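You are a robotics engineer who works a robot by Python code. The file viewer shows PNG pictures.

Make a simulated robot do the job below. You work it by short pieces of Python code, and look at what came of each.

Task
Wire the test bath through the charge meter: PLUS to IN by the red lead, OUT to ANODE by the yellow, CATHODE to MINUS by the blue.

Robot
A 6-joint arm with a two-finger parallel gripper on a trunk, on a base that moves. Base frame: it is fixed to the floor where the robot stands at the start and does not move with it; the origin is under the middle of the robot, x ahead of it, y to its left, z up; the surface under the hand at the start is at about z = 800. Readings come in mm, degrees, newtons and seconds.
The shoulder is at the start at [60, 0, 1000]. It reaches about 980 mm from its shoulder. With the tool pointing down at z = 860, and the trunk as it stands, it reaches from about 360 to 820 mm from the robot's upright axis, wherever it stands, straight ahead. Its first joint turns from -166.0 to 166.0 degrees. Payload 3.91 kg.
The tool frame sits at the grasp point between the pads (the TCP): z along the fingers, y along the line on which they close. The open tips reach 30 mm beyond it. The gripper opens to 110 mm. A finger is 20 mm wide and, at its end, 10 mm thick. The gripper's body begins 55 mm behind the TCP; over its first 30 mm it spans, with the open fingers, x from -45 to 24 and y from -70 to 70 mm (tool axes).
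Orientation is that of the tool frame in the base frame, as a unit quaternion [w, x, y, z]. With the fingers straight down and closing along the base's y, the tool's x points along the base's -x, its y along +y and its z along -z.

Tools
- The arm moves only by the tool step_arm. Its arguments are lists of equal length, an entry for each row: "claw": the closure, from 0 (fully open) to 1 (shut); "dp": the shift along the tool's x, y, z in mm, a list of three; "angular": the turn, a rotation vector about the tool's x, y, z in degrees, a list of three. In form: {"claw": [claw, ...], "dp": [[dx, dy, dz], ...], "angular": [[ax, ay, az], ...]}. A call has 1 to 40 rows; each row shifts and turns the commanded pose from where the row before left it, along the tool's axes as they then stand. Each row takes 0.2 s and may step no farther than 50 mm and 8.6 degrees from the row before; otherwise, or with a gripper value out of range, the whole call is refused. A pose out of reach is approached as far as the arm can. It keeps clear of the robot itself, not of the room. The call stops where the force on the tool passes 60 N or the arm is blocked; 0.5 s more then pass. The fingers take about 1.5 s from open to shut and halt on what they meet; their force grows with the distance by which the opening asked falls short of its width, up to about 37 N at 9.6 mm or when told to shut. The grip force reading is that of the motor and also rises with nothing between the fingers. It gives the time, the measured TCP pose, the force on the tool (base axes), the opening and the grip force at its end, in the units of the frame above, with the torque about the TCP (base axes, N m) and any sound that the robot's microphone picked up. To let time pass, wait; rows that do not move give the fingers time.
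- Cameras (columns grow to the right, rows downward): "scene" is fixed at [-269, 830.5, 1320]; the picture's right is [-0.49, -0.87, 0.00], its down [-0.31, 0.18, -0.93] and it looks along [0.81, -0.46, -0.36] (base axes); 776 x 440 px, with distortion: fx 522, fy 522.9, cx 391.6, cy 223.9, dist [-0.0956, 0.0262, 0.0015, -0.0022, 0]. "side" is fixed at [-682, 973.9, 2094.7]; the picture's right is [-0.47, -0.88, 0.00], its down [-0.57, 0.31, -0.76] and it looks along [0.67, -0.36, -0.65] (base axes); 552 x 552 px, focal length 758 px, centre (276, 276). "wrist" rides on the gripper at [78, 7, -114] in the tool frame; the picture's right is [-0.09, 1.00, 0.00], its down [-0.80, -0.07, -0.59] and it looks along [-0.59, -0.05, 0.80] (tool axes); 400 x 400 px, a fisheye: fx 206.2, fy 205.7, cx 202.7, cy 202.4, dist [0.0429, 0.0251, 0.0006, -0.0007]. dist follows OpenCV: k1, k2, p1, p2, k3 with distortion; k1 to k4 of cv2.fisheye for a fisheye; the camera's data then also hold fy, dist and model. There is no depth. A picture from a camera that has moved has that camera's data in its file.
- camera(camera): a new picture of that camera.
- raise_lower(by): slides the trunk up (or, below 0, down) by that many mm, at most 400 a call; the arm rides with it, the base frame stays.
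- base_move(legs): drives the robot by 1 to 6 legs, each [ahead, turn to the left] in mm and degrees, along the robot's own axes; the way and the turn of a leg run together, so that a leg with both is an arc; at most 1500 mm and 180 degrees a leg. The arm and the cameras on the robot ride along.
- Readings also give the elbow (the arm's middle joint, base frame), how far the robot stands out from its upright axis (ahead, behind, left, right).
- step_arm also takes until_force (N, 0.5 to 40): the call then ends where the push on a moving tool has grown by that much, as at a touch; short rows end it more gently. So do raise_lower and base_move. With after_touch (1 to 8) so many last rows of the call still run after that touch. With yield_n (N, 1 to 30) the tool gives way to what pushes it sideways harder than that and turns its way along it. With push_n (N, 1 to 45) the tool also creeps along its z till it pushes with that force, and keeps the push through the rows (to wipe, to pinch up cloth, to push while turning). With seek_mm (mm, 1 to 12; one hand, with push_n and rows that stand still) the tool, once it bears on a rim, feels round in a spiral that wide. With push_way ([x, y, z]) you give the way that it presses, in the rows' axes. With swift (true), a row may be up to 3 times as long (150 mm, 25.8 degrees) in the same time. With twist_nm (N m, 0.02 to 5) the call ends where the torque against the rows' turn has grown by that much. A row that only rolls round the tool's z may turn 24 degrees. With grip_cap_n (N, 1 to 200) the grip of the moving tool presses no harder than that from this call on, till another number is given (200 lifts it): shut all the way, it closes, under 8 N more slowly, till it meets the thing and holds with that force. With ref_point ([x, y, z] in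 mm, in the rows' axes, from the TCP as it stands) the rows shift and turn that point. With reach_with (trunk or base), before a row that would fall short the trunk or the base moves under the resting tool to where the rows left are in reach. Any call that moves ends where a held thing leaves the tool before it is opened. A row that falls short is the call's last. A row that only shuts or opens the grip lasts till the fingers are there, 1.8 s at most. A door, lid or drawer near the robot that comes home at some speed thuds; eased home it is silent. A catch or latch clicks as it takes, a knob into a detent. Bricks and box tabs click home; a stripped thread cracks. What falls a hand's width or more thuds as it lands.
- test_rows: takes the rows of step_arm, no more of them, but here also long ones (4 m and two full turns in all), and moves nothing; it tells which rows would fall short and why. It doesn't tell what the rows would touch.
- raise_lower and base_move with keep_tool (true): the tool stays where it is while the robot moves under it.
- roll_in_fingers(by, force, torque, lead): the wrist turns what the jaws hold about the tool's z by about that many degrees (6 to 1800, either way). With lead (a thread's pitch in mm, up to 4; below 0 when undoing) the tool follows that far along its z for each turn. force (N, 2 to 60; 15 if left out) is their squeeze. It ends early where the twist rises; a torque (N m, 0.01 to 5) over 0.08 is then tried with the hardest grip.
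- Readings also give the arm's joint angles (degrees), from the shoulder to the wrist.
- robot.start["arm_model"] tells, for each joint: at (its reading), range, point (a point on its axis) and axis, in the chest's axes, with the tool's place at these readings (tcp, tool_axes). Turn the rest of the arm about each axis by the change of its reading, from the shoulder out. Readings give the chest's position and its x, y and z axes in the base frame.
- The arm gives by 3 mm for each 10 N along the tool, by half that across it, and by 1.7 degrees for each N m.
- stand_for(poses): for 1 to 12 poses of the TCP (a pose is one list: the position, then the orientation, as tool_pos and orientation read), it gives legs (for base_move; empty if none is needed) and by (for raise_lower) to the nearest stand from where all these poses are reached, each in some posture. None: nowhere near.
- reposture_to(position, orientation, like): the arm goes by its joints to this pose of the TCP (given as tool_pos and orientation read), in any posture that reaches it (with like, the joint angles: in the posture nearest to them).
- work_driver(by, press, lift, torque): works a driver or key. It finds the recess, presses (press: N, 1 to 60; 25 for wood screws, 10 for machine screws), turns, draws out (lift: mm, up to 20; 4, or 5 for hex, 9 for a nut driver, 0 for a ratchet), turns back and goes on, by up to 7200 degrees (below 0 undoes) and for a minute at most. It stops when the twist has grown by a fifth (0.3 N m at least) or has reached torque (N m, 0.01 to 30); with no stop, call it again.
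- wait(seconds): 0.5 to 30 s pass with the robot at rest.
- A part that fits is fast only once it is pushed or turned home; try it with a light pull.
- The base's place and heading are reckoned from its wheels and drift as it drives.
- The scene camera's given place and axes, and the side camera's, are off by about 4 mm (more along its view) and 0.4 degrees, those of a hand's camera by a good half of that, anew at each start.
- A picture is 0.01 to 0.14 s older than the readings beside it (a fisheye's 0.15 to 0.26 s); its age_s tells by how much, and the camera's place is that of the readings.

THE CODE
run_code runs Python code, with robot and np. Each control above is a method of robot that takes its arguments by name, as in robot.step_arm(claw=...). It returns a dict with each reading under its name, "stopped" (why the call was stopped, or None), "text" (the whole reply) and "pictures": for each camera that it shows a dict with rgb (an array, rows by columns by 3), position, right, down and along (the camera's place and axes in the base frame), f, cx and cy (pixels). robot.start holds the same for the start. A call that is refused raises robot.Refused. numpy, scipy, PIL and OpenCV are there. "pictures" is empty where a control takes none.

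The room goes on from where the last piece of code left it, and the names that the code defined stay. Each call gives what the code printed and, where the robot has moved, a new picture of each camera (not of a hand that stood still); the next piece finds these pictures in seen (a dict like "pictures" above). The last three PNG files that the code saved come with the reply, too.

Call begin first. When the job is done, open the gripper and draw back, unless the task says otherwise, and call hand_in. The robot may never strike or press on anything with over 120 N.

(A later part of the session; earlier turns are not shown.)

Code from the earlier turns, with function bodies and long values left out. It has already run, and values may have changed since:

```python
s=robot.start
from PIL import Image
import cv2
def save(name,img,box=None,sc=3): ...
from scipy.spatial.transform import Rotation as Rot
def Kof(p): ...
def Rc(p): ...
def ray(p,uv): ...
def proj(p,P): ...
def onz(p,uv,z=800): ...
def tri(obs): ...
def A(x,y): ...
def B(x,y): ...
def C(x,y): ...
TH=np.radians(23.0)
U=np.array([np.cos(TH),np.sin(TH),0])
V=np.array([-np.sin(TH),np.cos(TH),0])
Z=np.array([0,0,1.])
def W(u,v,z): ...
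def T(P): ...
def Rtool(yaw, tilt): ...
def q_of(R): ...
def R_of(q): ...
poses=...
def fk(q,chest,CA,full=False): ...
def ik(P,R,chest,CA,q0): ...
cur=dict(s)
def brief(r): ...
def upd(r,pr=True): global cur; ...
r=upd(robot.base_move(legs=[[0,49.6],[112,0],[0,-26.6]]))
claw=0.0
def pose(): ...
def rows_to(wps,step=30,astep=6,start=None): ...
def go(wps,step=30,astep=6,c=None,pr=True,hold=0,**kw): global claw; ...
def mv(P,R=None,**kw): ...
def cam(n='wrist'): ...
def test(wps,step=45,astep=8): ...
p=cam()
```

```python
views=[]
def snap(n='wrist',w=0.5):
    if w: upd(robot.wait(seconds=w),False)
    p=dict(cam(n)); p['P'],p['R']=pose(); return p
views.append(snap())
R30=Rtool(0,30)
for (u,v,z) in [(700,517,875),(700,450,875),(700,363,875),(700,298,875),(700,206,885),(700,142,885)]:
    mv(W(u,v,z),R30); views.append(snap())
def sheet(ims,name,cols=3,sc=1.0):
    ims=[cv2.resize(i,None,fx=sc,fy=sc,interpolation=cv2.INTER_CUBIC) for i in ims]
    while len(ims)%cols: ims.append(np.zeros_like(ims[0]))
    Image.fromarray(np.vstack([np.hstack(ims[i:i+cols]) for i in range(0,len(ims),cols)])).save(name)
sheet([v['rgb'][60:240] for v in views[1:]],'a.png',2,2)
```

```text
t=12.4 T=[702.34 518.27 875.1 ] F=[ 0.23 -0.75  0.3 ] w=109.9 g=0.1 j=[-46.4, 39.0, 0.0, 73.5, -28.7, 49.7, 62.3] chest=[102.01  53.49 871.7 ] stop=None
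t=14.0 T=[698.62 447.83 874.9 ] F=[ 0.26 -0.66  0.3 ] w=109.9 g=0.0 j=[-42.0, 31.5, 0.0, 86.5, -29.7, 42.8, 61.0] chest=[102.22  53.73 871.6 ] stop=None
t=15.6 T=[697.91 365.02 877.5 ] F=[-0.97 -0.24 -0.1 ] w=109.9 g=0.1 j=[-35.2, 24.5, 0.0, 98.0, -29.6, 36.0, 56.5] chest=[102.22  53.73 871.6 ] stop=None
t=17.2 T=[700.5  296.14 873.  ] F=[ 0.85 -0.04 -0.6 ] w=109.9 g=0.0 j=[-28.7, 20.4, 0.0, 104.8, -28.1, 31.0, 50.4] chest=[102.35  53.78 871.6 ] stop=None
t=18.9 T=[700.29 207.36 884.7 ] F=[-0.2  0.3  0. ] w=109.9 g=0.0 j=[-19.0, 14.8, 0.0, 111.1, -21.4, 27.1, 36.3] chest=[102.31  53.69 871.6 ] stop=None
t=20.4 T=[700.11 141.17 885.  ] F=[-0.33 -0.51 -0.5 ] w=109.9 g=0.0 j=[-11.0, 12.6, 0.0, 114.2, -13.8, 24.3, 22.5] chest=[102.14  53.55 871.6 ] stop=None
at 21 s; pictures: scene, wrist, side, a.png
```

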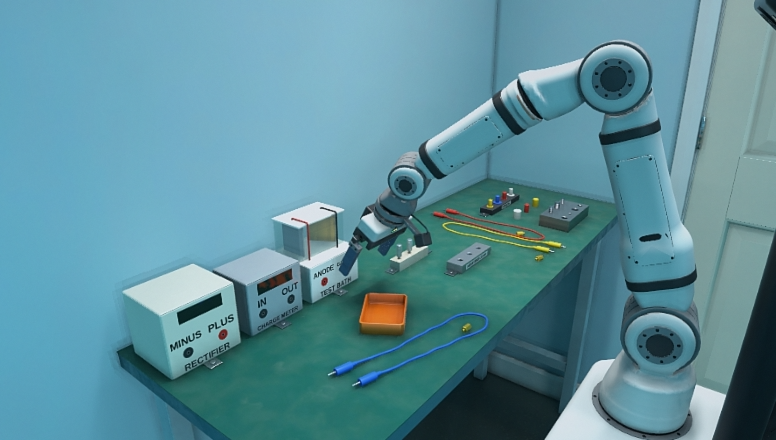

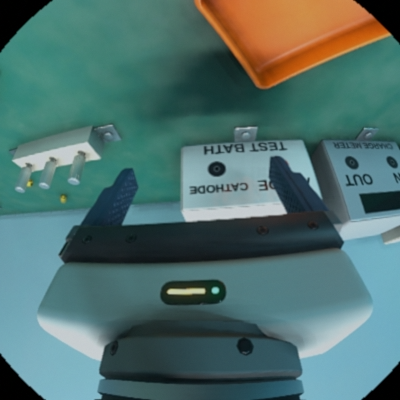

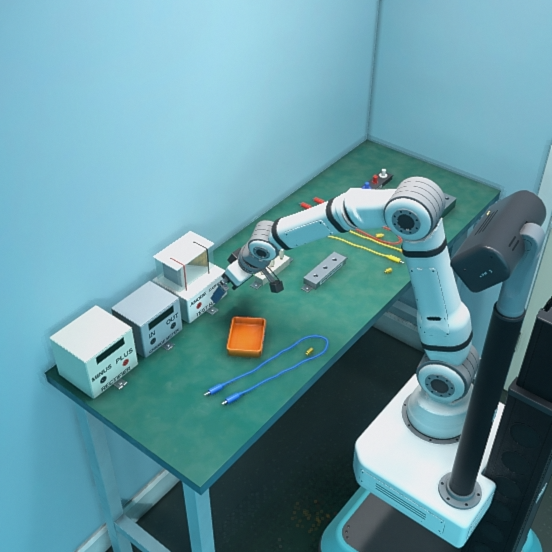

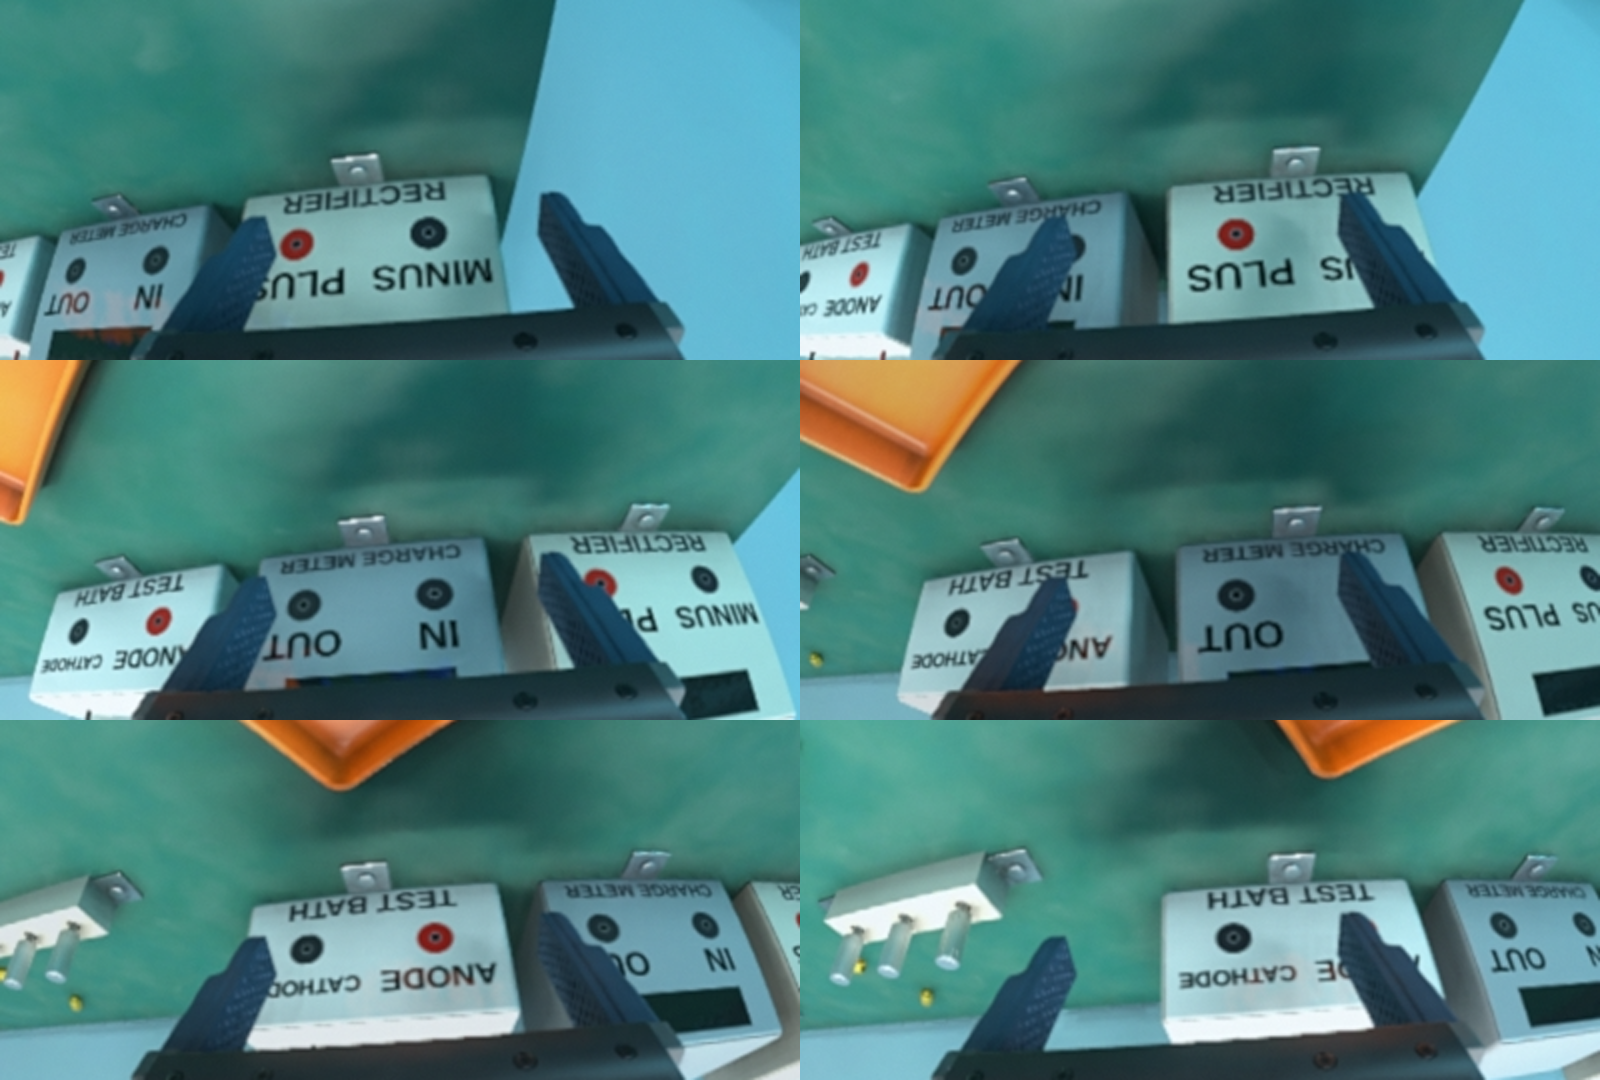

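```python
for v in views: print(T(v['P']),np.degrees(Rot.from_matrix(R30.T@v['R']).as_rotvec()), v['R'].T@(v['position']-v['P']), v['age_s'])
def blob(p,uv,rad=12,up=6):
    # centre of the dark/red disc nearest uv
    x0,y0=int(round(uv[0]))-rad,int(round(uv[1]))-rad
    im=p['rgb'][y0:y0+2*rad+1,x0:x0+2*rad+1].astype(np.float32)
    g=cv2.resize(im[...,1]*.6+im[...,2]*.4,None,fx=up,fy=up,interpolation=cv2.INTER_CUBIC)
    c=g.shape[0]//2
    yy,xx=np.mgrid[:g.shape[0],:g.shape[1]]; rr=np.hypot(xx-c,yy-c)/up
    dark=np.percentile(g[rr<5],25); br=np.percentile(g[(rr>8)&(rr<12)],70)
    m=(g<(dark+br)/2).astype(np.uint8)
    cs,_=cv2.findContours(m,cv2.RETR_EXTERNAL,cv2.CHAIN_APPROX_NONE)
    cs=[k for k in cs if len(k)>20]
    k=max(cs,key=lambda k:cv2.pointPolygonTest(k,(float(c),float(c)),True))
    (cx,cy),(a,b),an=cv2.fitEllipse(k)
    return np.array([x0+(cx+.5)/up-.5,y0+(cy+.5)/up-.5]),a/up,b/up
def SH(i,x,y): 
    c=(i-1)%2;r=(i-1)//2; return ((x-800*c+.5)/2-.5,60+(y-360*r+.5)/2-.5)
obs={'MINUS':[(0,(991/3,432/3)),(1,SH(1,428,233)),(3,SH(3,705,579))],
'PLUS':[(0,(877/3,433/3)),(1,SH(1,296,244)),(2,SH(2,1236,234)),(4,SH(4,1508,580))],
'IN':[(0,(708/3,439/3)),(1,SH(1,155,260)),(3,SH(3,434,594)),(5,SH(5,706,924)),(6,SH(6,1584,924))],
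'OUT':[(0,(570/3,449/3)),(1,SH(1,75,270)),(2,SH(2,964,260)),(3,SH(3,303,605)),(4,SH(4,1236,594)),(6,SH(6,1504,924))],
'ANODE':[(0,(397/3,469/3)),(2,SH(2,859,274)),(3,SH(3,158,621)),(5,SH(5,435,937))],
'CATH':[(0,(286/3,486/3)),(3,SH(3,79,630)),(4,SH(4,957,622)),(5,SH(5,307,948)),(6,SH(6,1233,938))]}
OB={};SK={}
for k,l in obs.items():
    o=[]
    for i,uv in l:
        try:
            c,a,b=blob(views[i],uv)
        except Exception as e: c,a,b=np.array(uv),0,0
        if np.linalg.norm(c-uv)>1.2: print('far',k,i,c-uv); c=np.array(uv)
        o.append((views[i],c))
    OB[k]=o;X,e=tri(o);SK[k]=X;print(k,T(X),np.array(e).ravel())
```

```text
[639.57 329.71 959.9 ] [-0.16 -0.08 -0.02] [  76.89    6.97 -114.33] 0.167
[702.14 518.58 875.3 ] [-0.02 -0.04  0.08] [  78.81    6.47 -113.38] 0.177
[698.56 447.96 874.9 ] [0.07 0.09 0.06] [  77.82    6.22 -113.29] 0.184
[697.97 364.67 877.4 ] [0.07 0.09 0.06] [  78.74    4.67 -111.05] 0.19
[700.26 296.35 873.3 ] [0.07 0.09 0.06] [  77.77    7.32 -113.96] 0.179
[700.42 207.41 884.5 ] [-0.14 -0.07 -0.4 ] [  78.18    6.61 -114.73] 0.169
[700.31 141.63 885.1 ] [ 0.11 -0.16  0.02] [  77.81    7.39 -114.38] 0.175
far MINUS 0 [-1.07 -1.87]
MINUS [750.7  527.64 831.61] [-0.54 -1.54  0.6   0.47  0.23  1.75]
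far PLUS 0 [-1.01 -1.79]
PLUS [749.88 460.93 832.34] [-0.37 -1.59 -0.02  0.41  0.8   0.85 -0.23  1.  ]
far IN 0 [-1.03 -1.42]
IN [749.32 375.38 832.53] [-0.09 -1.53 -0.19  0.05  0.88  1.11 -0.94  0.5   0.29  0.38]
far OUT 0 [-0.81 -1.03]
OUT [749.9  308.95 832.24] [-0.15 -1.27 -0.18 -0.06  0.18  0.36  0.45  0.95  0.01  0.34 -0.3   0.16]
far ANODE 0 [-1.15 -0.91]
ANODE [749.82 220.73 832.8 ] [-0.36 -1.05  0.1   0.54  0.56  0.8  -0.15 -0.05]
far CATH 0 [-1.36 -0.83]
CATH [750.11 154.73 832.99] [-0.8  -0.94  0.32  0.82  1.    0.31 -0.3  -0.04  0.14  0.09]
at 21 s; pictures: none, as the robot has not moved
```

```python
for k,l in obs.items():
    o=[]
    for i,uv in l:
        c,a,b=blob(views[i],uv); o.append((views[i],c))
    OB[k]=o;X,e=tri(o);SK[k]=X;print(k,T(X),np.array(e).ravel())
CO=np.array([78,7,-114.])
def campose(p):
    # tool pose as implied by the camera's reported place
    return p['position']-p['R']@CO
for v in views: print(T(v['P']),T(campose(v)), (v['R'].T@Rc(v).T).T.ravel()*100)
cmd=[campose(views[-1]),R30.copy()]
def rows_to(wps,step=30,astep=6,start=None):
    P,R=start or cmd; dp=[];an=[];ps=[]
    for P2,R2 in wps:
        if R2 is None: R2=R
        P2=np.array(P2,float)
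        rv=Rot.from_matrix(R.T@R2).as_rotvec()
        n=int(max(1,np.ceil(np.linalg.norm(P2-P)/step),np.ceil(np.degrees(np.linalg.norm(rv))/astep)))
        for i in range(n):
            Ri=R@Rot.from_rotvec(rv*i/n).as_matrix()
            dp.append([float(x) for x in Ri.T@((P2-P)/n)]);an.append([float(x) for x in np.degrees(rv/n)])
            ps.append((P+(P2-P)*(i+1)/n,R@Rot.from_rotvec(rv*(i+1)/n).as_matrix()))
        P,R=P2,R2
    return dp,an,ps
def sync(R=True):
    P,Rm=pose(); cmd[0]=P
    if R: cmd[1]=Rm
def go(wps,step=30,astep=6,c=None,pr=True,hold=0,**kw):
    global claw
    if c is not None: claw=float(c)
    dp,an,ps=rows_to(wps,step,astep)
    dp+=[[0,0,0]]*hold;an+=[[0,0,0]]*hold;ps+=[ps[-1]]*hold
    for i in range(0,len(dp),40):
        r=upd(robot.step_arm(claw=[claw]*len(dp[i:i+40]),dp=dp[i:i+40],angular=an[i:i+40],**kw),False)
        cmd[0],cmd[1]=ps[i:i+40][-1]
        P,Rm=pose(); e=T(P-cmd[0]); er=np.degrees(Rot.from_matrix(cmd[1].T@Rm).as_rotvec())
        if pr or r['stopped']: print(brief(r),'err',e,er)
        if r['stopped'] or np.linalg.norm(e)>8: 
            print('SYNC',r['text']); sync(); break
    return r
def test(wps,step=45,astep=8):
    dp,an,_=rows_to(wps,step,astep); r=robot.test_rows(claw=[claw]*len(dp),dp=dp,angular=an); print(r['text'])
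R0=Rtool(0,0)
lv=[]
go([(W(660,142,980),R30),(W(640,-150,980),Rtool(0,15))])
for (u,v,z) in [(640,-250,950),(640,-380,950),(790,-380,930),(790,-260,930)]:
    mv(W(u,v,z),Rtool(0,15)); lv.append(snap()); print(T(campose(lv[-1])-cmd[0]),T(lv[-1]['P']-cmd[0]))
sheet([v['rgb'][0:240] for v in lv],'a.png',2,2)
```

```text
MINUS [750.34 527.14 830.64] [ 0.15 -0.29  0.01 -0.52 -0.25  0.86]
PLUS [749.59 460.56 831.71] [ 0.36 -0.24 -0.41 -0.24  0.37  0.18 -0.55  0.38]
IN [748.91 374.98 832.29] [ 0.66 -0.4  -0.63 -0.27  0.45  0.72 -1.1   0.13  0.2   0.04]
OUT [749.7  308.75 832.06] [ 0.5  -0.41 -0.36 -0.25 -0.02  0.15  0.22  0.72 -0.22  0.09 -0.42 -0.07]
ANODE [749.49 220.3  832.56] [ 0.47 -0.36 -0.25  0.29  0.15  0.52 -0.6  -0.4 ]
CATH [749.24 154.65 833.18] [ 0.23 -0.31 -0.23  0.68  0.47  0.13 -0.62 -0.3   0.05 -0.21]
[639.57 329.71 959.9 ] [640.36 329.67 960.74] [ -8.91  99.6   -0.03 -80.03  -7.18 -59.53 -59.3   -5.28  80.35]
[702.14 518.58 875.3 ] [701.75 518.05 874.35] [ -8.72  99.62   0.14 -80.11  -6.93 -59.45 -59.21  -5.29  80.41]
[698.56 447.96 874.9 ] [699.07 447.18 874.38] [ -8.81  99.61  -0.16 -80.01  -7.17 -59.56 -59.34  -5.12  80.33]
[697.97 364.67 877.4 ] [698.8  362.34 874.48] [ -8.67  99.62  -0.05 -80.05  -7.   -59.52 -59.3   -5.12  80.36]
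[700.26 296.35 873.3 ] [700.47 296.66 873.38] [ -8.92  99.6    0.17 -79.94  -7.06 -59.66 -59.41  -5.46  80.26]
[700.42 207.41 884.5 ] [699.9  207.01 885.04] [ -8.91  99.6   -0.29 -80.03  -7.34 -59.51 -59.29  -5.07  80.37]
[700.31 141.63 885.1 ] [700.28 142.02 885.52] [ -8.66  99.62  -0.11 -80.23  -7.04 -59.27 -59.06  -5.05  80.54]
t=24.2 T=[ 638.92 -151.7   977.3 ] F=[-0.04  0.67 -0.3 ] w=109.9 g=0.0 j=[26.3, 10.0, 0.0, 98.8, 7.9, 57.7, -29.4] chest=[102.09  53.68 871.6 ] stop=None err [-1.08 -1.7  -2.7 ] [-0.03 -0.38  0.07]
t=25.5 T=[ 639.01 -250.28  949.3 ] F=[-0.33  1.01  0.5 ] w=109.9 g=0.1 j=[36.2, 18.3, 0.0, 92.0, 10.6, 57.7, -40.5] chest=[102.09  53.68 871.7 ] stop=None err [-0.99 -0.28 -0.7 ] [-0.03 -0.38  0.07]
[ 0.2  -1.3  -1.74] [-0.88  0.   -0.7 ]
t=27.5 T=[ 639.2  -382.13  952.3 ] F=[-0.41  0.06  1.1 ] w=109.9 g=0.1 j=[46.2, 30.8, 0.0, 72.0, 11.9, 66.9, -49.5] chest=[102.13  53.77 871.7 ] stop=None err [-0.8  -2.13  2.3 ] [-0.18 -0.28 -0.03]
[-0.03 -2.62  3.63] [-0.67 -2.08  2.1 ]
t=29.8 T=[ 791.07 -382.4   930.1 ] F=[ 0.41 -0.06 -0.6 ] w=109.9 g=0.1 j=[37.5, 57.0, 0.0, 28.0, 9.1, 83.0, -37.2] chest=[102.33  53.47 871.7 ] stop=None err [ 1.07 -2.4   0.1 ] [ 0.02 -0.01  0.08]
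[ 0.49 -1.73  0.18] [ 1.36 -1.97 -0.1 ]
t=31.6 T=[ 789.29 -259.64  930.5 ] F=[-0.13 -0.05 -0.6 ] w=109.9 g=0.1 j=[29.0, 39.1, 0.0, 61.2, 7.7, 66.4, -30.8] chest=[102.33  53.47 871.6 ] stop=None err [-0.71  0.36  0.5 ] [ 0.15 -0.09  0.07]
[-1.11 -0.35  0.78] [-0.71  0.36  0.7 ]
at 32 s; pictures: scene, wrist, side, a.png
```

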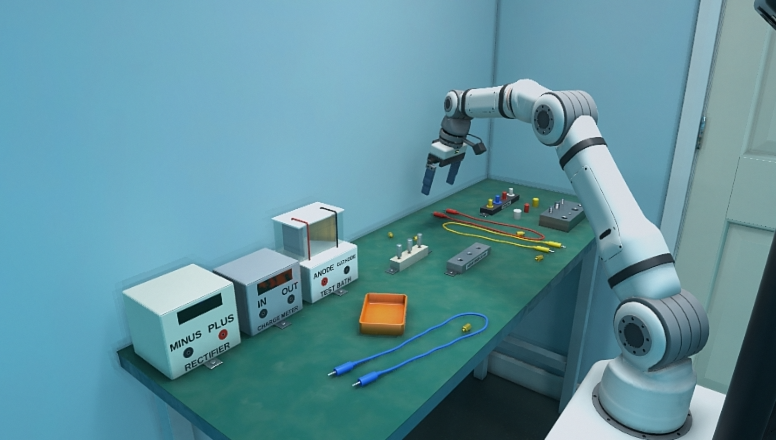

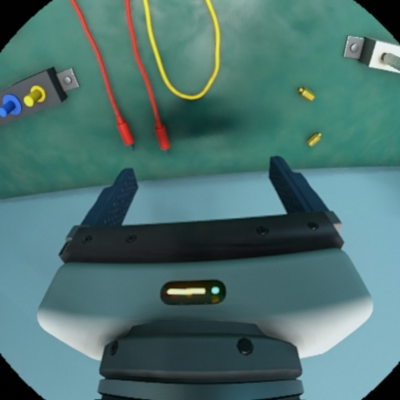

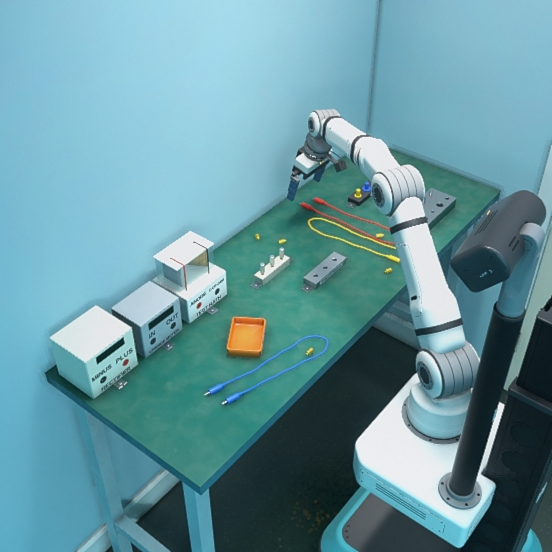

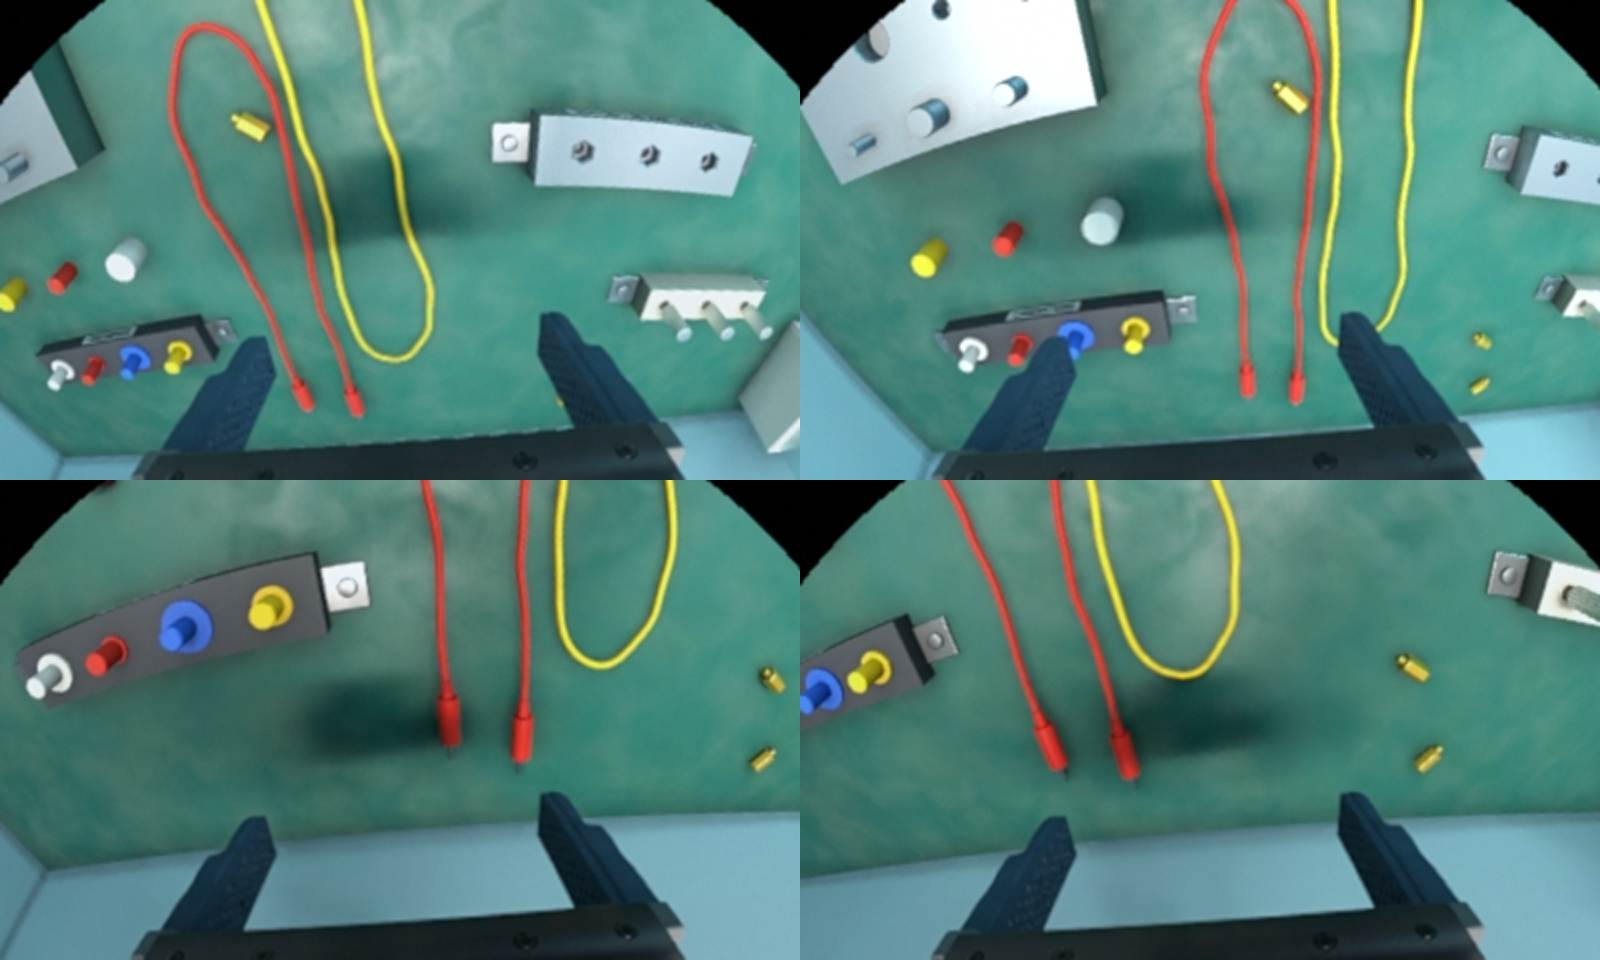

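```python
def ortho(p,u0,u1,v0,v1,z=802,s=2,grid=50,lab=True):
    us=u1-(np.arange(int((u1-u0)*s))+.5)/s; vs=v1-(np.arange(int((v1-v0)*s))+.5)/s
    vv,uu=np.meshgrid(vs,us); P=uu[...,None]*U+vv[...,None]*V+z*Z
    uv=proj(p,P.reshape(-1,3)).reshape(uu.shape+(2,)).astype(np.float32)
    im=cv2.remap(np.ascontiguousarray(p['rgb']),uv[...,0],uv[...,1],cv2.INTER_CUBIC)
    if grid:
        ov=im.copy()
        for u in range(int(np.ceil(u0/grid)*grid),int(u1)+1,grid):
            y=int((u1-u)*s);cv2.line(ov,(0,y),(im.shape[1],y),(255,255,255),1)
        for v in range(int(np.ceil(v0/grid)*grid),int(v1)+1,grid):
            x=int((v1-v)*s);cv2.line(ov,(x,0),(x,im.shape[0]),(255,255,255),1)
        im=cv2.addWeighted(ov,.3,im,.7,0)
        for u in range(int(np.ceil(u0/grid)*grid),int(u1)+1,grid):
            cv2.putText(im,str(u),(2,int((u1-u)*s)-2),0,.4,(255,255,255),1)
        for v in range(int(np.ceil(v0/grid)*grid),int(v1)+1,grid):
            cv2.putText(im,str(v),(int((v1-v)*s)+2,12),0,.4,(255,255,255),1)
    return im
sheet([ortho(v,420,900,-450,-200,s=1.6) for v in lv],'a.png',4,1)
sheet([ortho(v,760,870,-400,-290,z=806,s=6,grid=10) for v in lv[2:]],'b.png',2,1)
```

```text
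at 32 s; pictures: a.png, b.png
```

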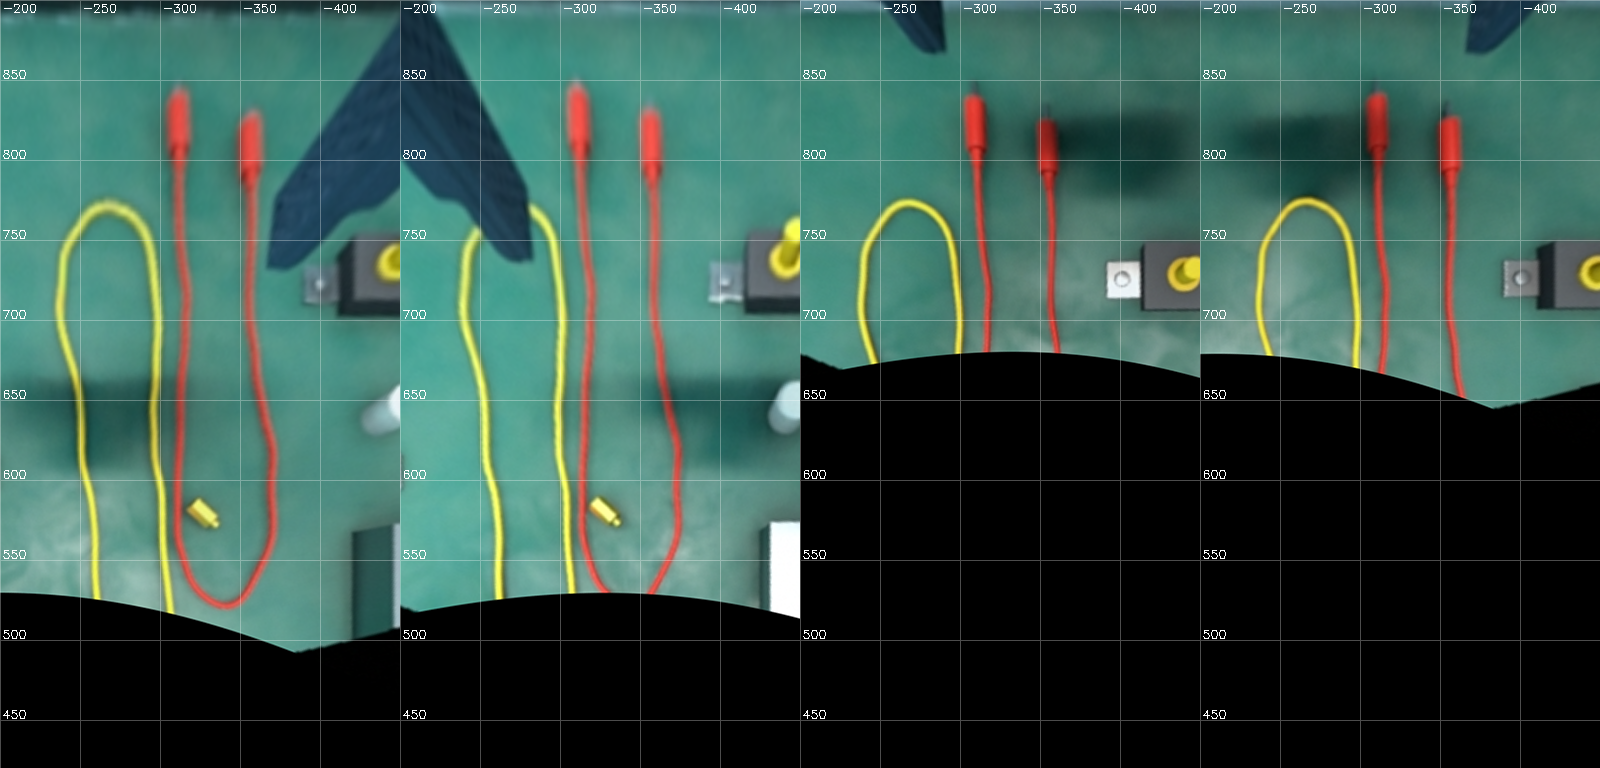

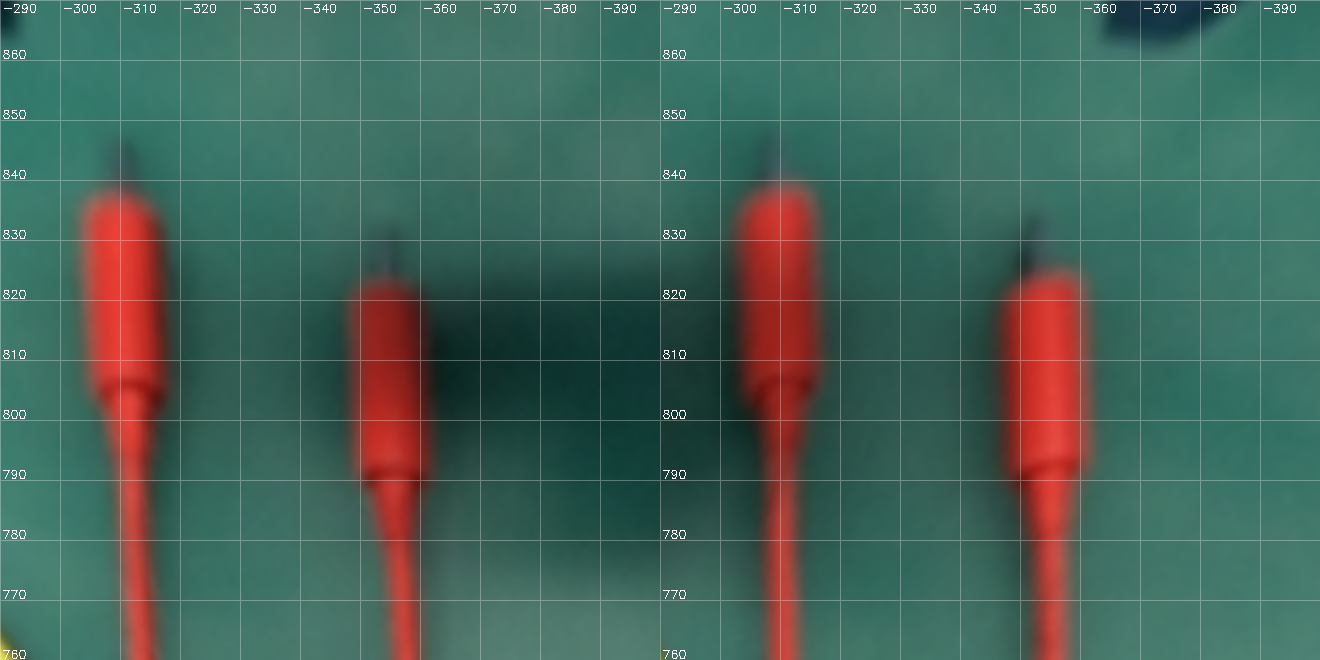

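```python
TILT=25
def fdir(yaw): a=TH+np.radians(yaw); return np.array([np.cos(a),np.sin(a),0])
ZT=800.0
def grasp_pose(front_uv,yaw,dz=0,back=28):
    return W(front_uv[0],front_uv[1],ZT+32.1+dz)-fdir(yaw)*back, Rtool(yaw,TILT)
P,R=grasp_pose((823,-353.5),1.0,40)
test([(P,R)])
go([(P+Z*40,R),(P,R)],c=0.66,hold=2)
g1=snap()
save('a.png',g1['rgb'],(120,60,300,240),5)
save('b.png',ortho(g1,760,870,-400,-290,z=806.5,s=6,grid=10),None,1)
print(T(g1['P']),T(campose(g1)),T(cmd[0]))
```

```text
every row is in reach
t=33.9 T=[ 796.12 -354.12  873.4 ] F=[-0.8  -0.09  0.1 ] w=37.2 g=0.0 j=[37.2, 46.4, 0.0, 59.0, 18.2, 55.6, -45.3] chest=[102.27  53.6  871.7 ] stop=None err [ 1.12 -0.13  1.3 ] [ 0.21 -0.13  0.3 ]
[ 796.03 -354.08  873.7 ] [ 795.87 -355.7   873.83] [ 795.   -353.99  872.1 ]
at 34 s; pictures: scene, wrist, side, a.png, b.png
```

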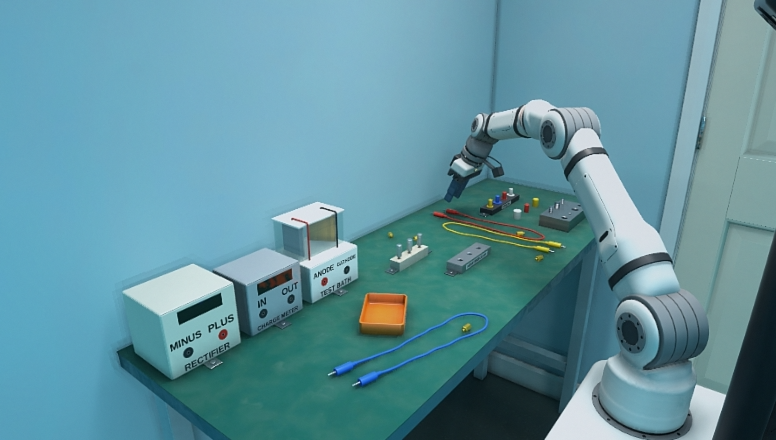

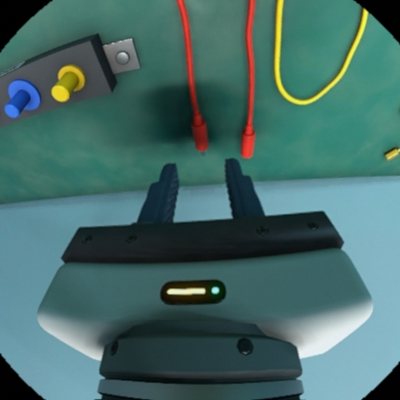

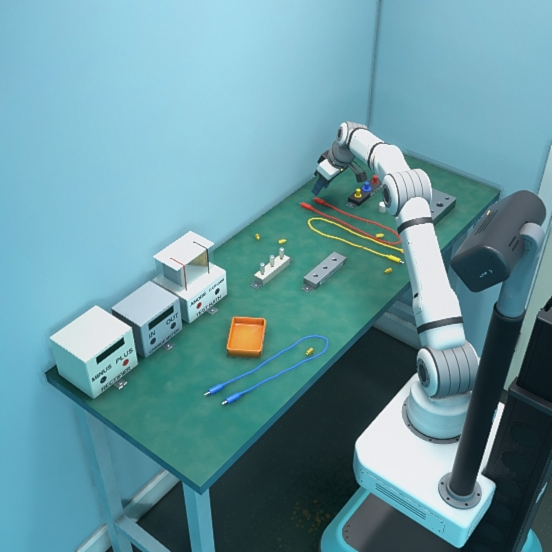

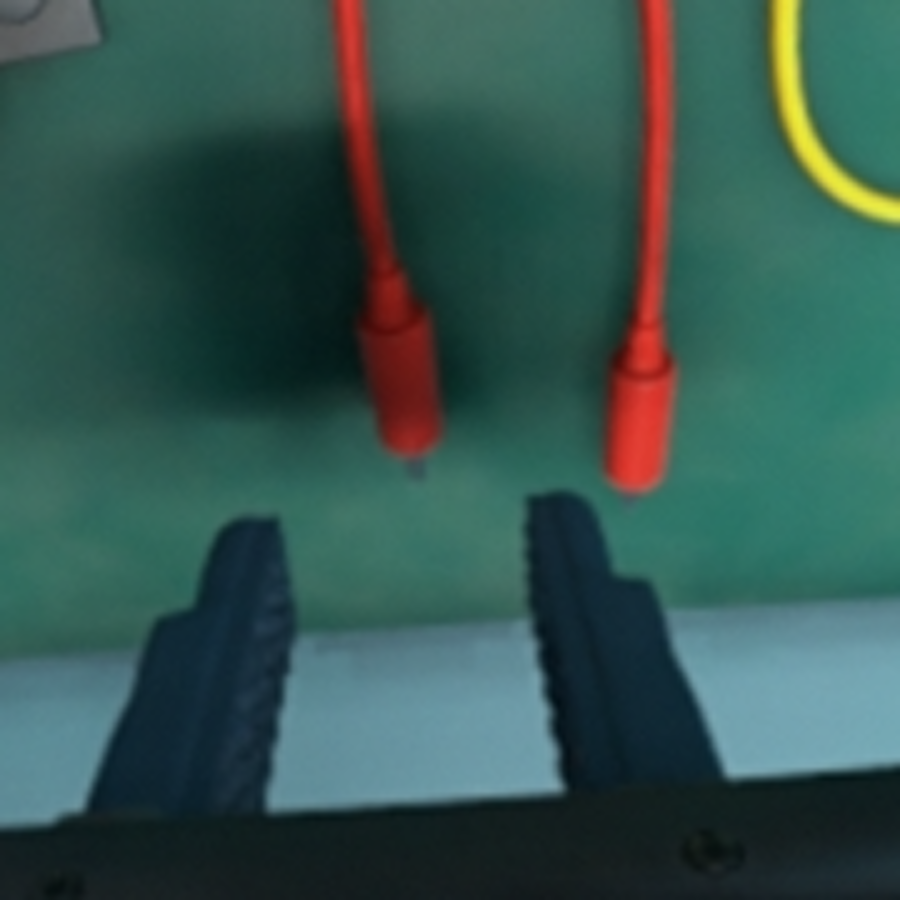

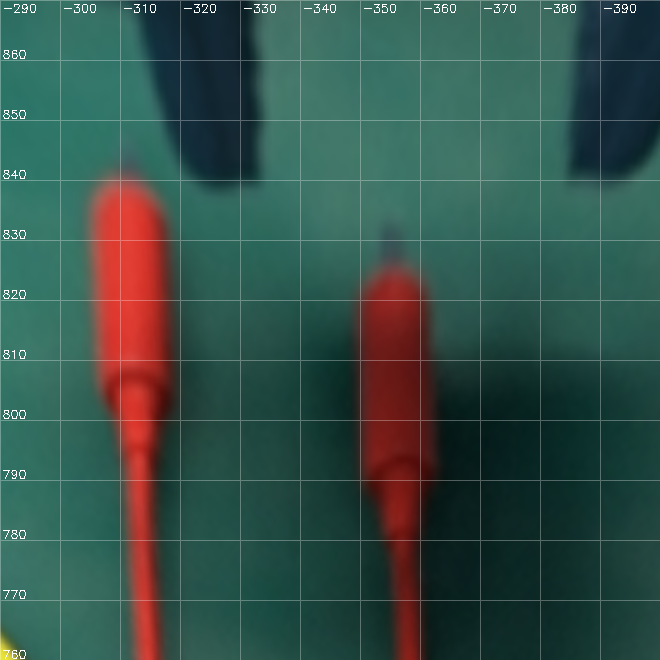

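```python
allv=views+lv+[g1]
Mt=np.mean([(v['R'].T@Rc(v).T).T for v in allv],0); u_,_,vt_=np.linalg.svd(Mt); Mt=u_@vt_
print(Mt*100, np.mean([v['R'].T@(v['position']-v['P']) for v in allv],0))
def toolcam(p,P=None,R=None):
    q=dict(p)
    if P is None: P=np.zeros(3);R=np.eye(3)
    q['position']=P+R@CO; M=(R@Mt.T).T; q['right'],q['down'],q['along']=M
    return q
def mark(p,pts,box,sc=6,col=(255,255,0)):
    im=cv2.resize(np.ascontiguousarray(p['rgb'][box[1]:box[3],box[0]:box[2]]),None,fx=sc,fy=sc,interpolation=cv2.INTER_CUBIC)
    for uv in np.array(proj(p,pts)).reshape(-1,2):
        cv2.circle(im,(int(round((uv[0]-box[0]+.5)*sc-.5)),int(round((uv[1]-box[1]+.5)*sc-.5))),2,col,-1)
    return im
def fpts(w): return [(x,sy*w/2,z) for sy in(-1,1) for x in(-10,10) for z in (30,20,10,0)]
sheet([mark(toolcam(g1),fpts(37.2),(100,140,320,230),6),mark(toolcam(lv[2]),fpts(109.9),(100,140,320,230),6)],'a.png',1)
P,R=grasp_pose((820.5,-354.5),1.5,6,back=27)
go([(P,R)])
r=go([(P-Z*11,R)],step=1.5,until_force=3); print(r['text'])
g2=snap(); print(brief(cur)); save('b.png',g2['rgb'],(120,60,300,240),5)
```

```text
[[ -8.79  99.61  -0.03]
 [-80.06  -7.08 -59.49]
 [-59.27  -5.2   80.38]] [  77.96    6.39 -113.83]
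t=35.2 T=[ 792.9  -355.58  838.8 ] F=[-0.66  0.5   0.3 ] w=37.2 g=0.0 j=[37.5, 47.4, 0.0, 62.4, 19.5, 51.6, -47.9] chest=[102.18  53.64 871.7 ] stop=None err [-0.61 -0.37  0.7 ] [ 0.19 -0.03  0.34]
t=37.4 T=[ 792.62 -356.22  831.4 ] F=[ 0.09 -0.8   0.8 ] w=37.1 g=0.1 j=[37.5, 47.9, 0.0, 62.6, 19.7, 50.9, -48.2] chest=[102.14  53.55 871.6 ] stop=stopped in row 8: the force on the tool changed by as much as was asked; the commanded pose now lies on the row's line, as far along as the tool got err [-0.89 -1.01  4.3 ] [ 0.19 -0.03  0.34]
SYNC time_s: 37.4
tool_pos: [868.8, -18.2, 831.4]
orientation: [0.212, -0.204, 0.955, 0.045]
wrist_force: [0.4, -0.7, 0.8]
wrist_torque: [0.02, 0.02, -0.02]
width: 37.1
finger_force: 0.1
joint angles: [37.5, 47.9, 0.0, 62.6, 19.7, 50.9, -48.2]
elbow: [438.6, 34.4, 1108.2]
joints allow a turn about the tool's z of: [220.0, -120.0]
trunk travel left (down, up): [-297.0, 313.0]
robot x, y, heading: [73.7, 86.9, 23.4]
stands out: [710.0, 260.0, 263.0, 474.0]
chest position: [73.1, 89.2, 871.6]
chest axes: [[0.9179, 0.3967, -0.0001], [-0.3967, 0.9179, 0.0], [0.0001, 0.0, 1.0]]
stopped in row 8: the force on the tool changed by as much as was asked; the commanded pose now lies on the row's line, as far along as the tool got
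time_s: 37.4
tool_pos: [868.8, -18.2, 831.4]
orientation: [0.212, -0.204, 0.955, 0.045]
wrist_force: [0.4, -0.7, 0.8]
wrist_torque: [0.02, 0.02, -0.02]
width: 37.1
finger_force: 0.1
joint angles: [37.5, 47.9, 0.0, 62.6, 19.7, 50.9, -48.2]
elbow: [438.6, 34.4, 1108.2]
joints allow a turn about the tool's z of: [220.0, -120.0]
trunk travel left (down, up): [-297.0, 313.0]
robot x, y, heading: [73.7, 86.9, 23.4]
stands out: [710.0, 260.0, 263.0, 474.0]
chest position: [73.1, 89.2, 871.6]
chest axes: [[0.9179, 0.3967, -0.0001], [-0.3967, 0.9179, 0.0], [0.0001, 0.0, 1.0]]
stopped in row 8: the force on the tool changed by as much as was asked; the commanded pose now lies on the row's line, as far along as the tool got
t=37.9 T=[ 792.62 -356.22  831.4 ] F=[-0.08 -0.18  0.9 ] w=37.1 g=0.1 j=[37.5, 47.9, 0.0, 62.6, 19.7, 50.9, -48.2] chest=[102.14  53.55 871.6 ] stop=None
at 38 s; pictures: scene, wrist, side, a.png, b.png
```

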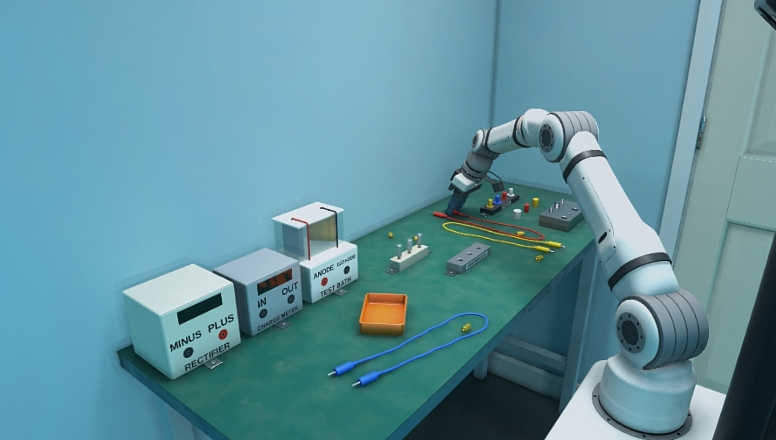

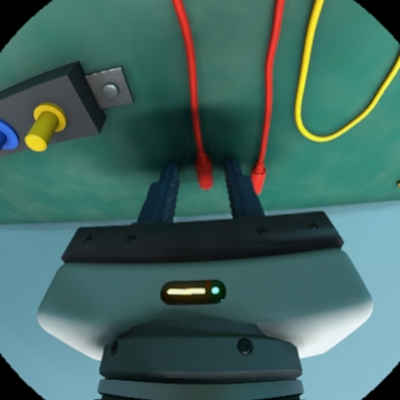

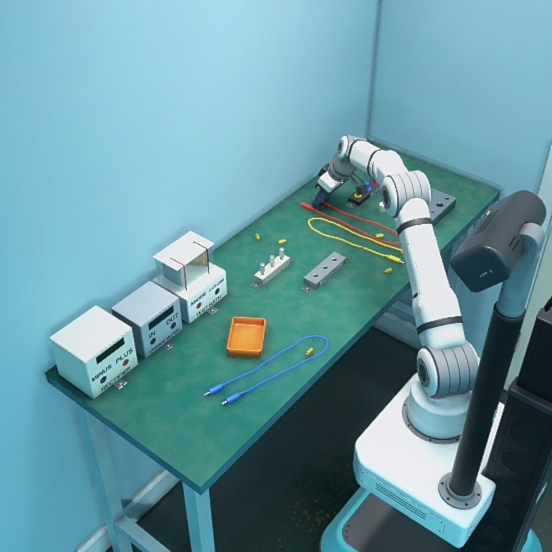

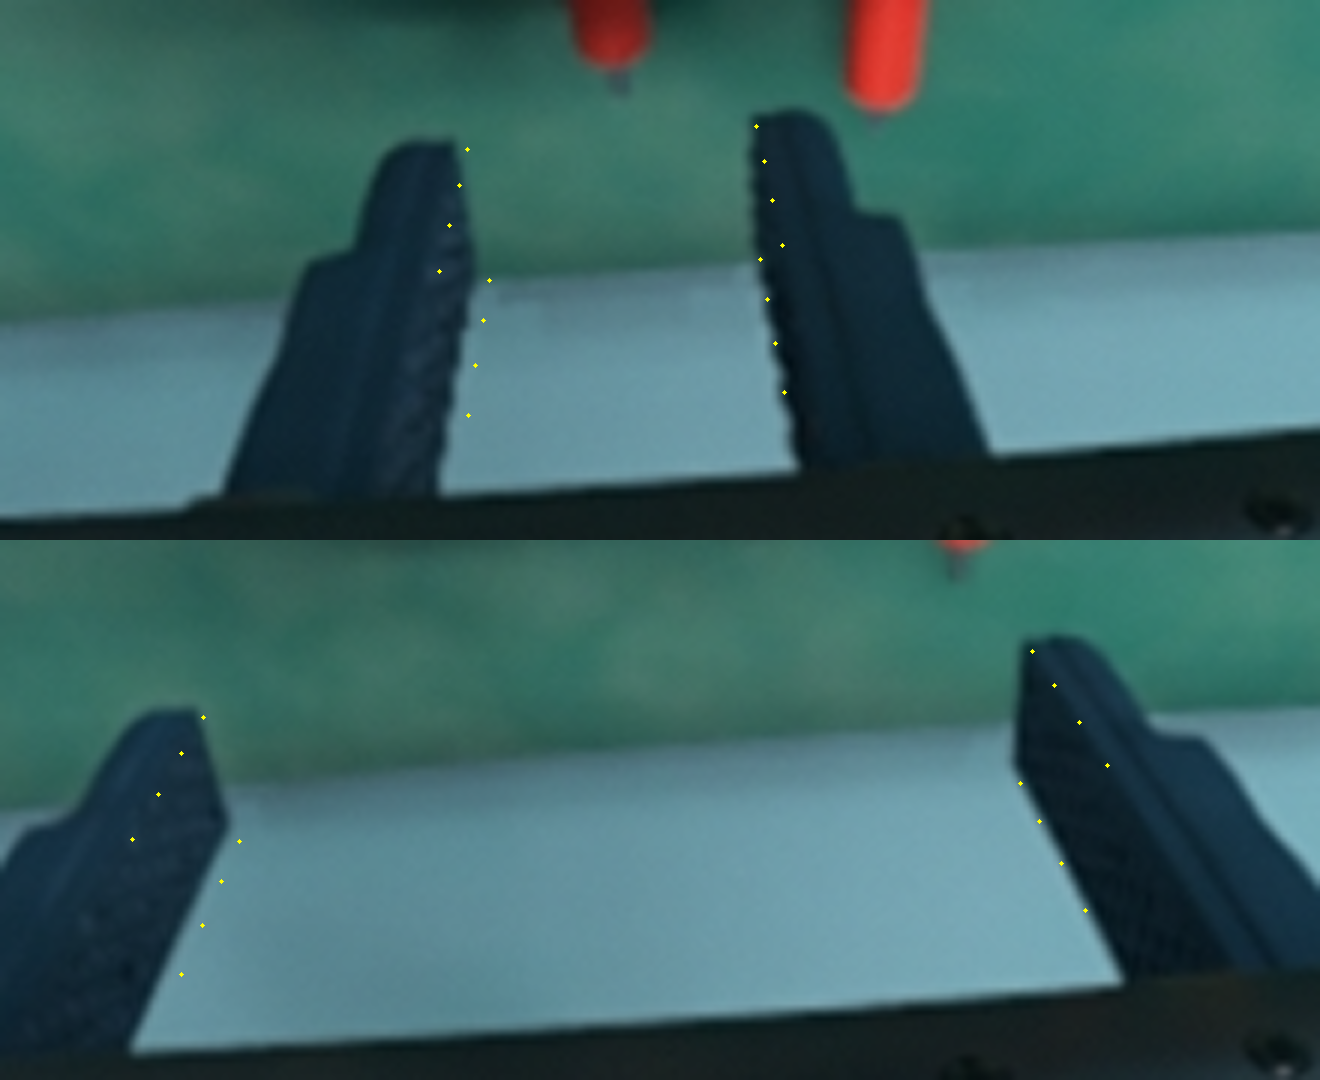

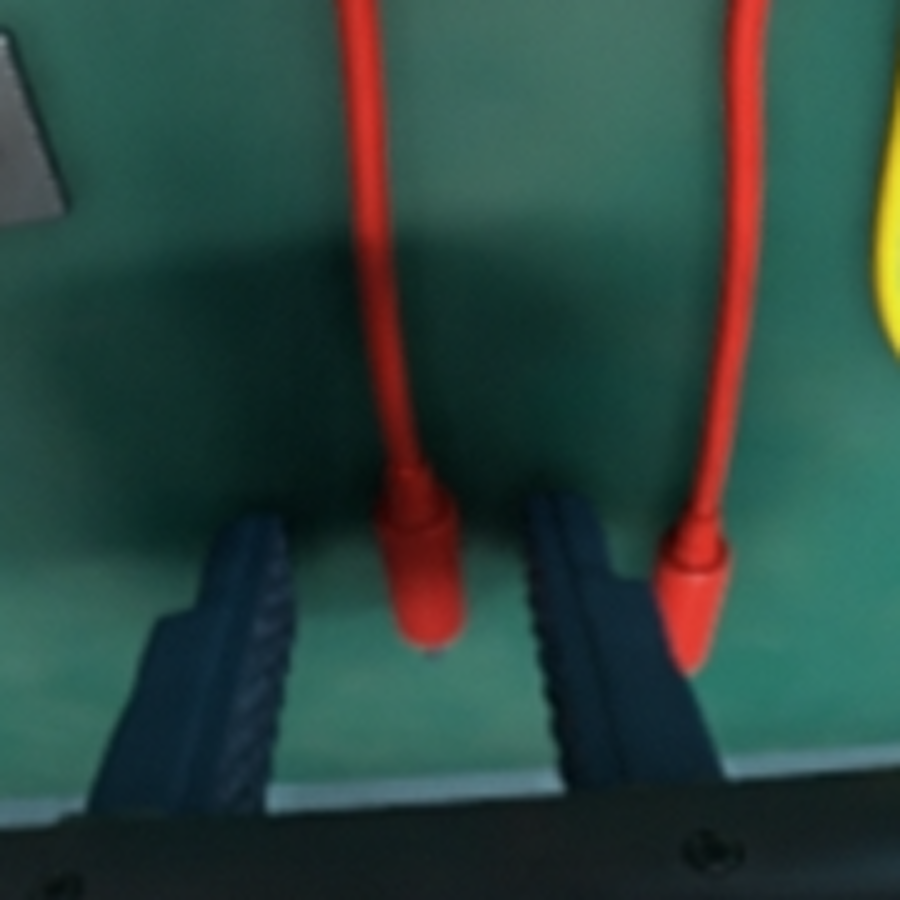

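```python
CO0=np.array([78,7,-114.]); CO=CO0+Mt[0]*1.0+Mt[1]*1.7
cmd[1]=R
go([(cmd[0]+Z*0.7+V*1.2,None)])
go([(cmd[0],None)],c=1.0,hold=2)
g3=snap(); print(brief(cur))
go([(cmd[0]+Z*35-U*10,None)],step=10,hold=2)
g4=snap(); print(brief(cur))
sheet([g['rgb'][120:230,160:250] for g in(g2,g3,g4)],'a.png',3,6)
```

```text
t=38.2 T=[ 792.62 -356.22  831.4 ] F=[0.43 0.25 0.9 ] w=37.1 g=0.2 j=[37.5, 47.9, 0.0, 62.6, 19.7, 50.9, -48.2] chest=[102.14  53.55 871.6 ] stop=None err [ 0.  -1.2 -0.7] [ 0.19 -0.03  0.34]
t=39.6 T=[ 792.7  -356.04  831.4 ] F=[-0.58 -0.08  0.2 ] w=11.2 g=37.2 j=[37.5, 48.0, 0.0, 62.5, 19.8, 51.1, -48.5] chest=[102.18  53.64 871.6 ] stop=None err [ 0.08 -1.02 -0.7 ] [ 0.01 -0.06  0.01]
t=40.1 T=[ 792.7  -356.04  831.4 ] F=[-0.52 -0.21 -0.7 ] w=11.2 g=37.0 j=[37.5, 48.0, 0.0, 62.5, 19.8, 51.1, -48.5] chest=[102.18  53.64 871.6 ] stop=None
t=41.4 T=[ 782.64 -355.68  866.5 ] F=[0.12 0.28 0.2 ] w=11.2 g=37.2 j=[38.0, 44.8, 0.0, 62.9, 19.2, 53.8, -47.9] chest=[102.27  53.6  871.6 ] stop=None err [ 0.02 -0.66 -0.6 ] [ 0.14 -0.14 -0.02]
t=41.9 T=[ 782.77 -355.62  866.3 ] F=[0.  0.  0.4] w=11.2 g=36.8 j=[38.0, 44.8, 0.0, 62.9, 19.2, 53.8, -47.9] chest=[102.27  53.6  871.6 ] stop=None
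at 42 s; pictures: scene, wrist, side, a.png
```

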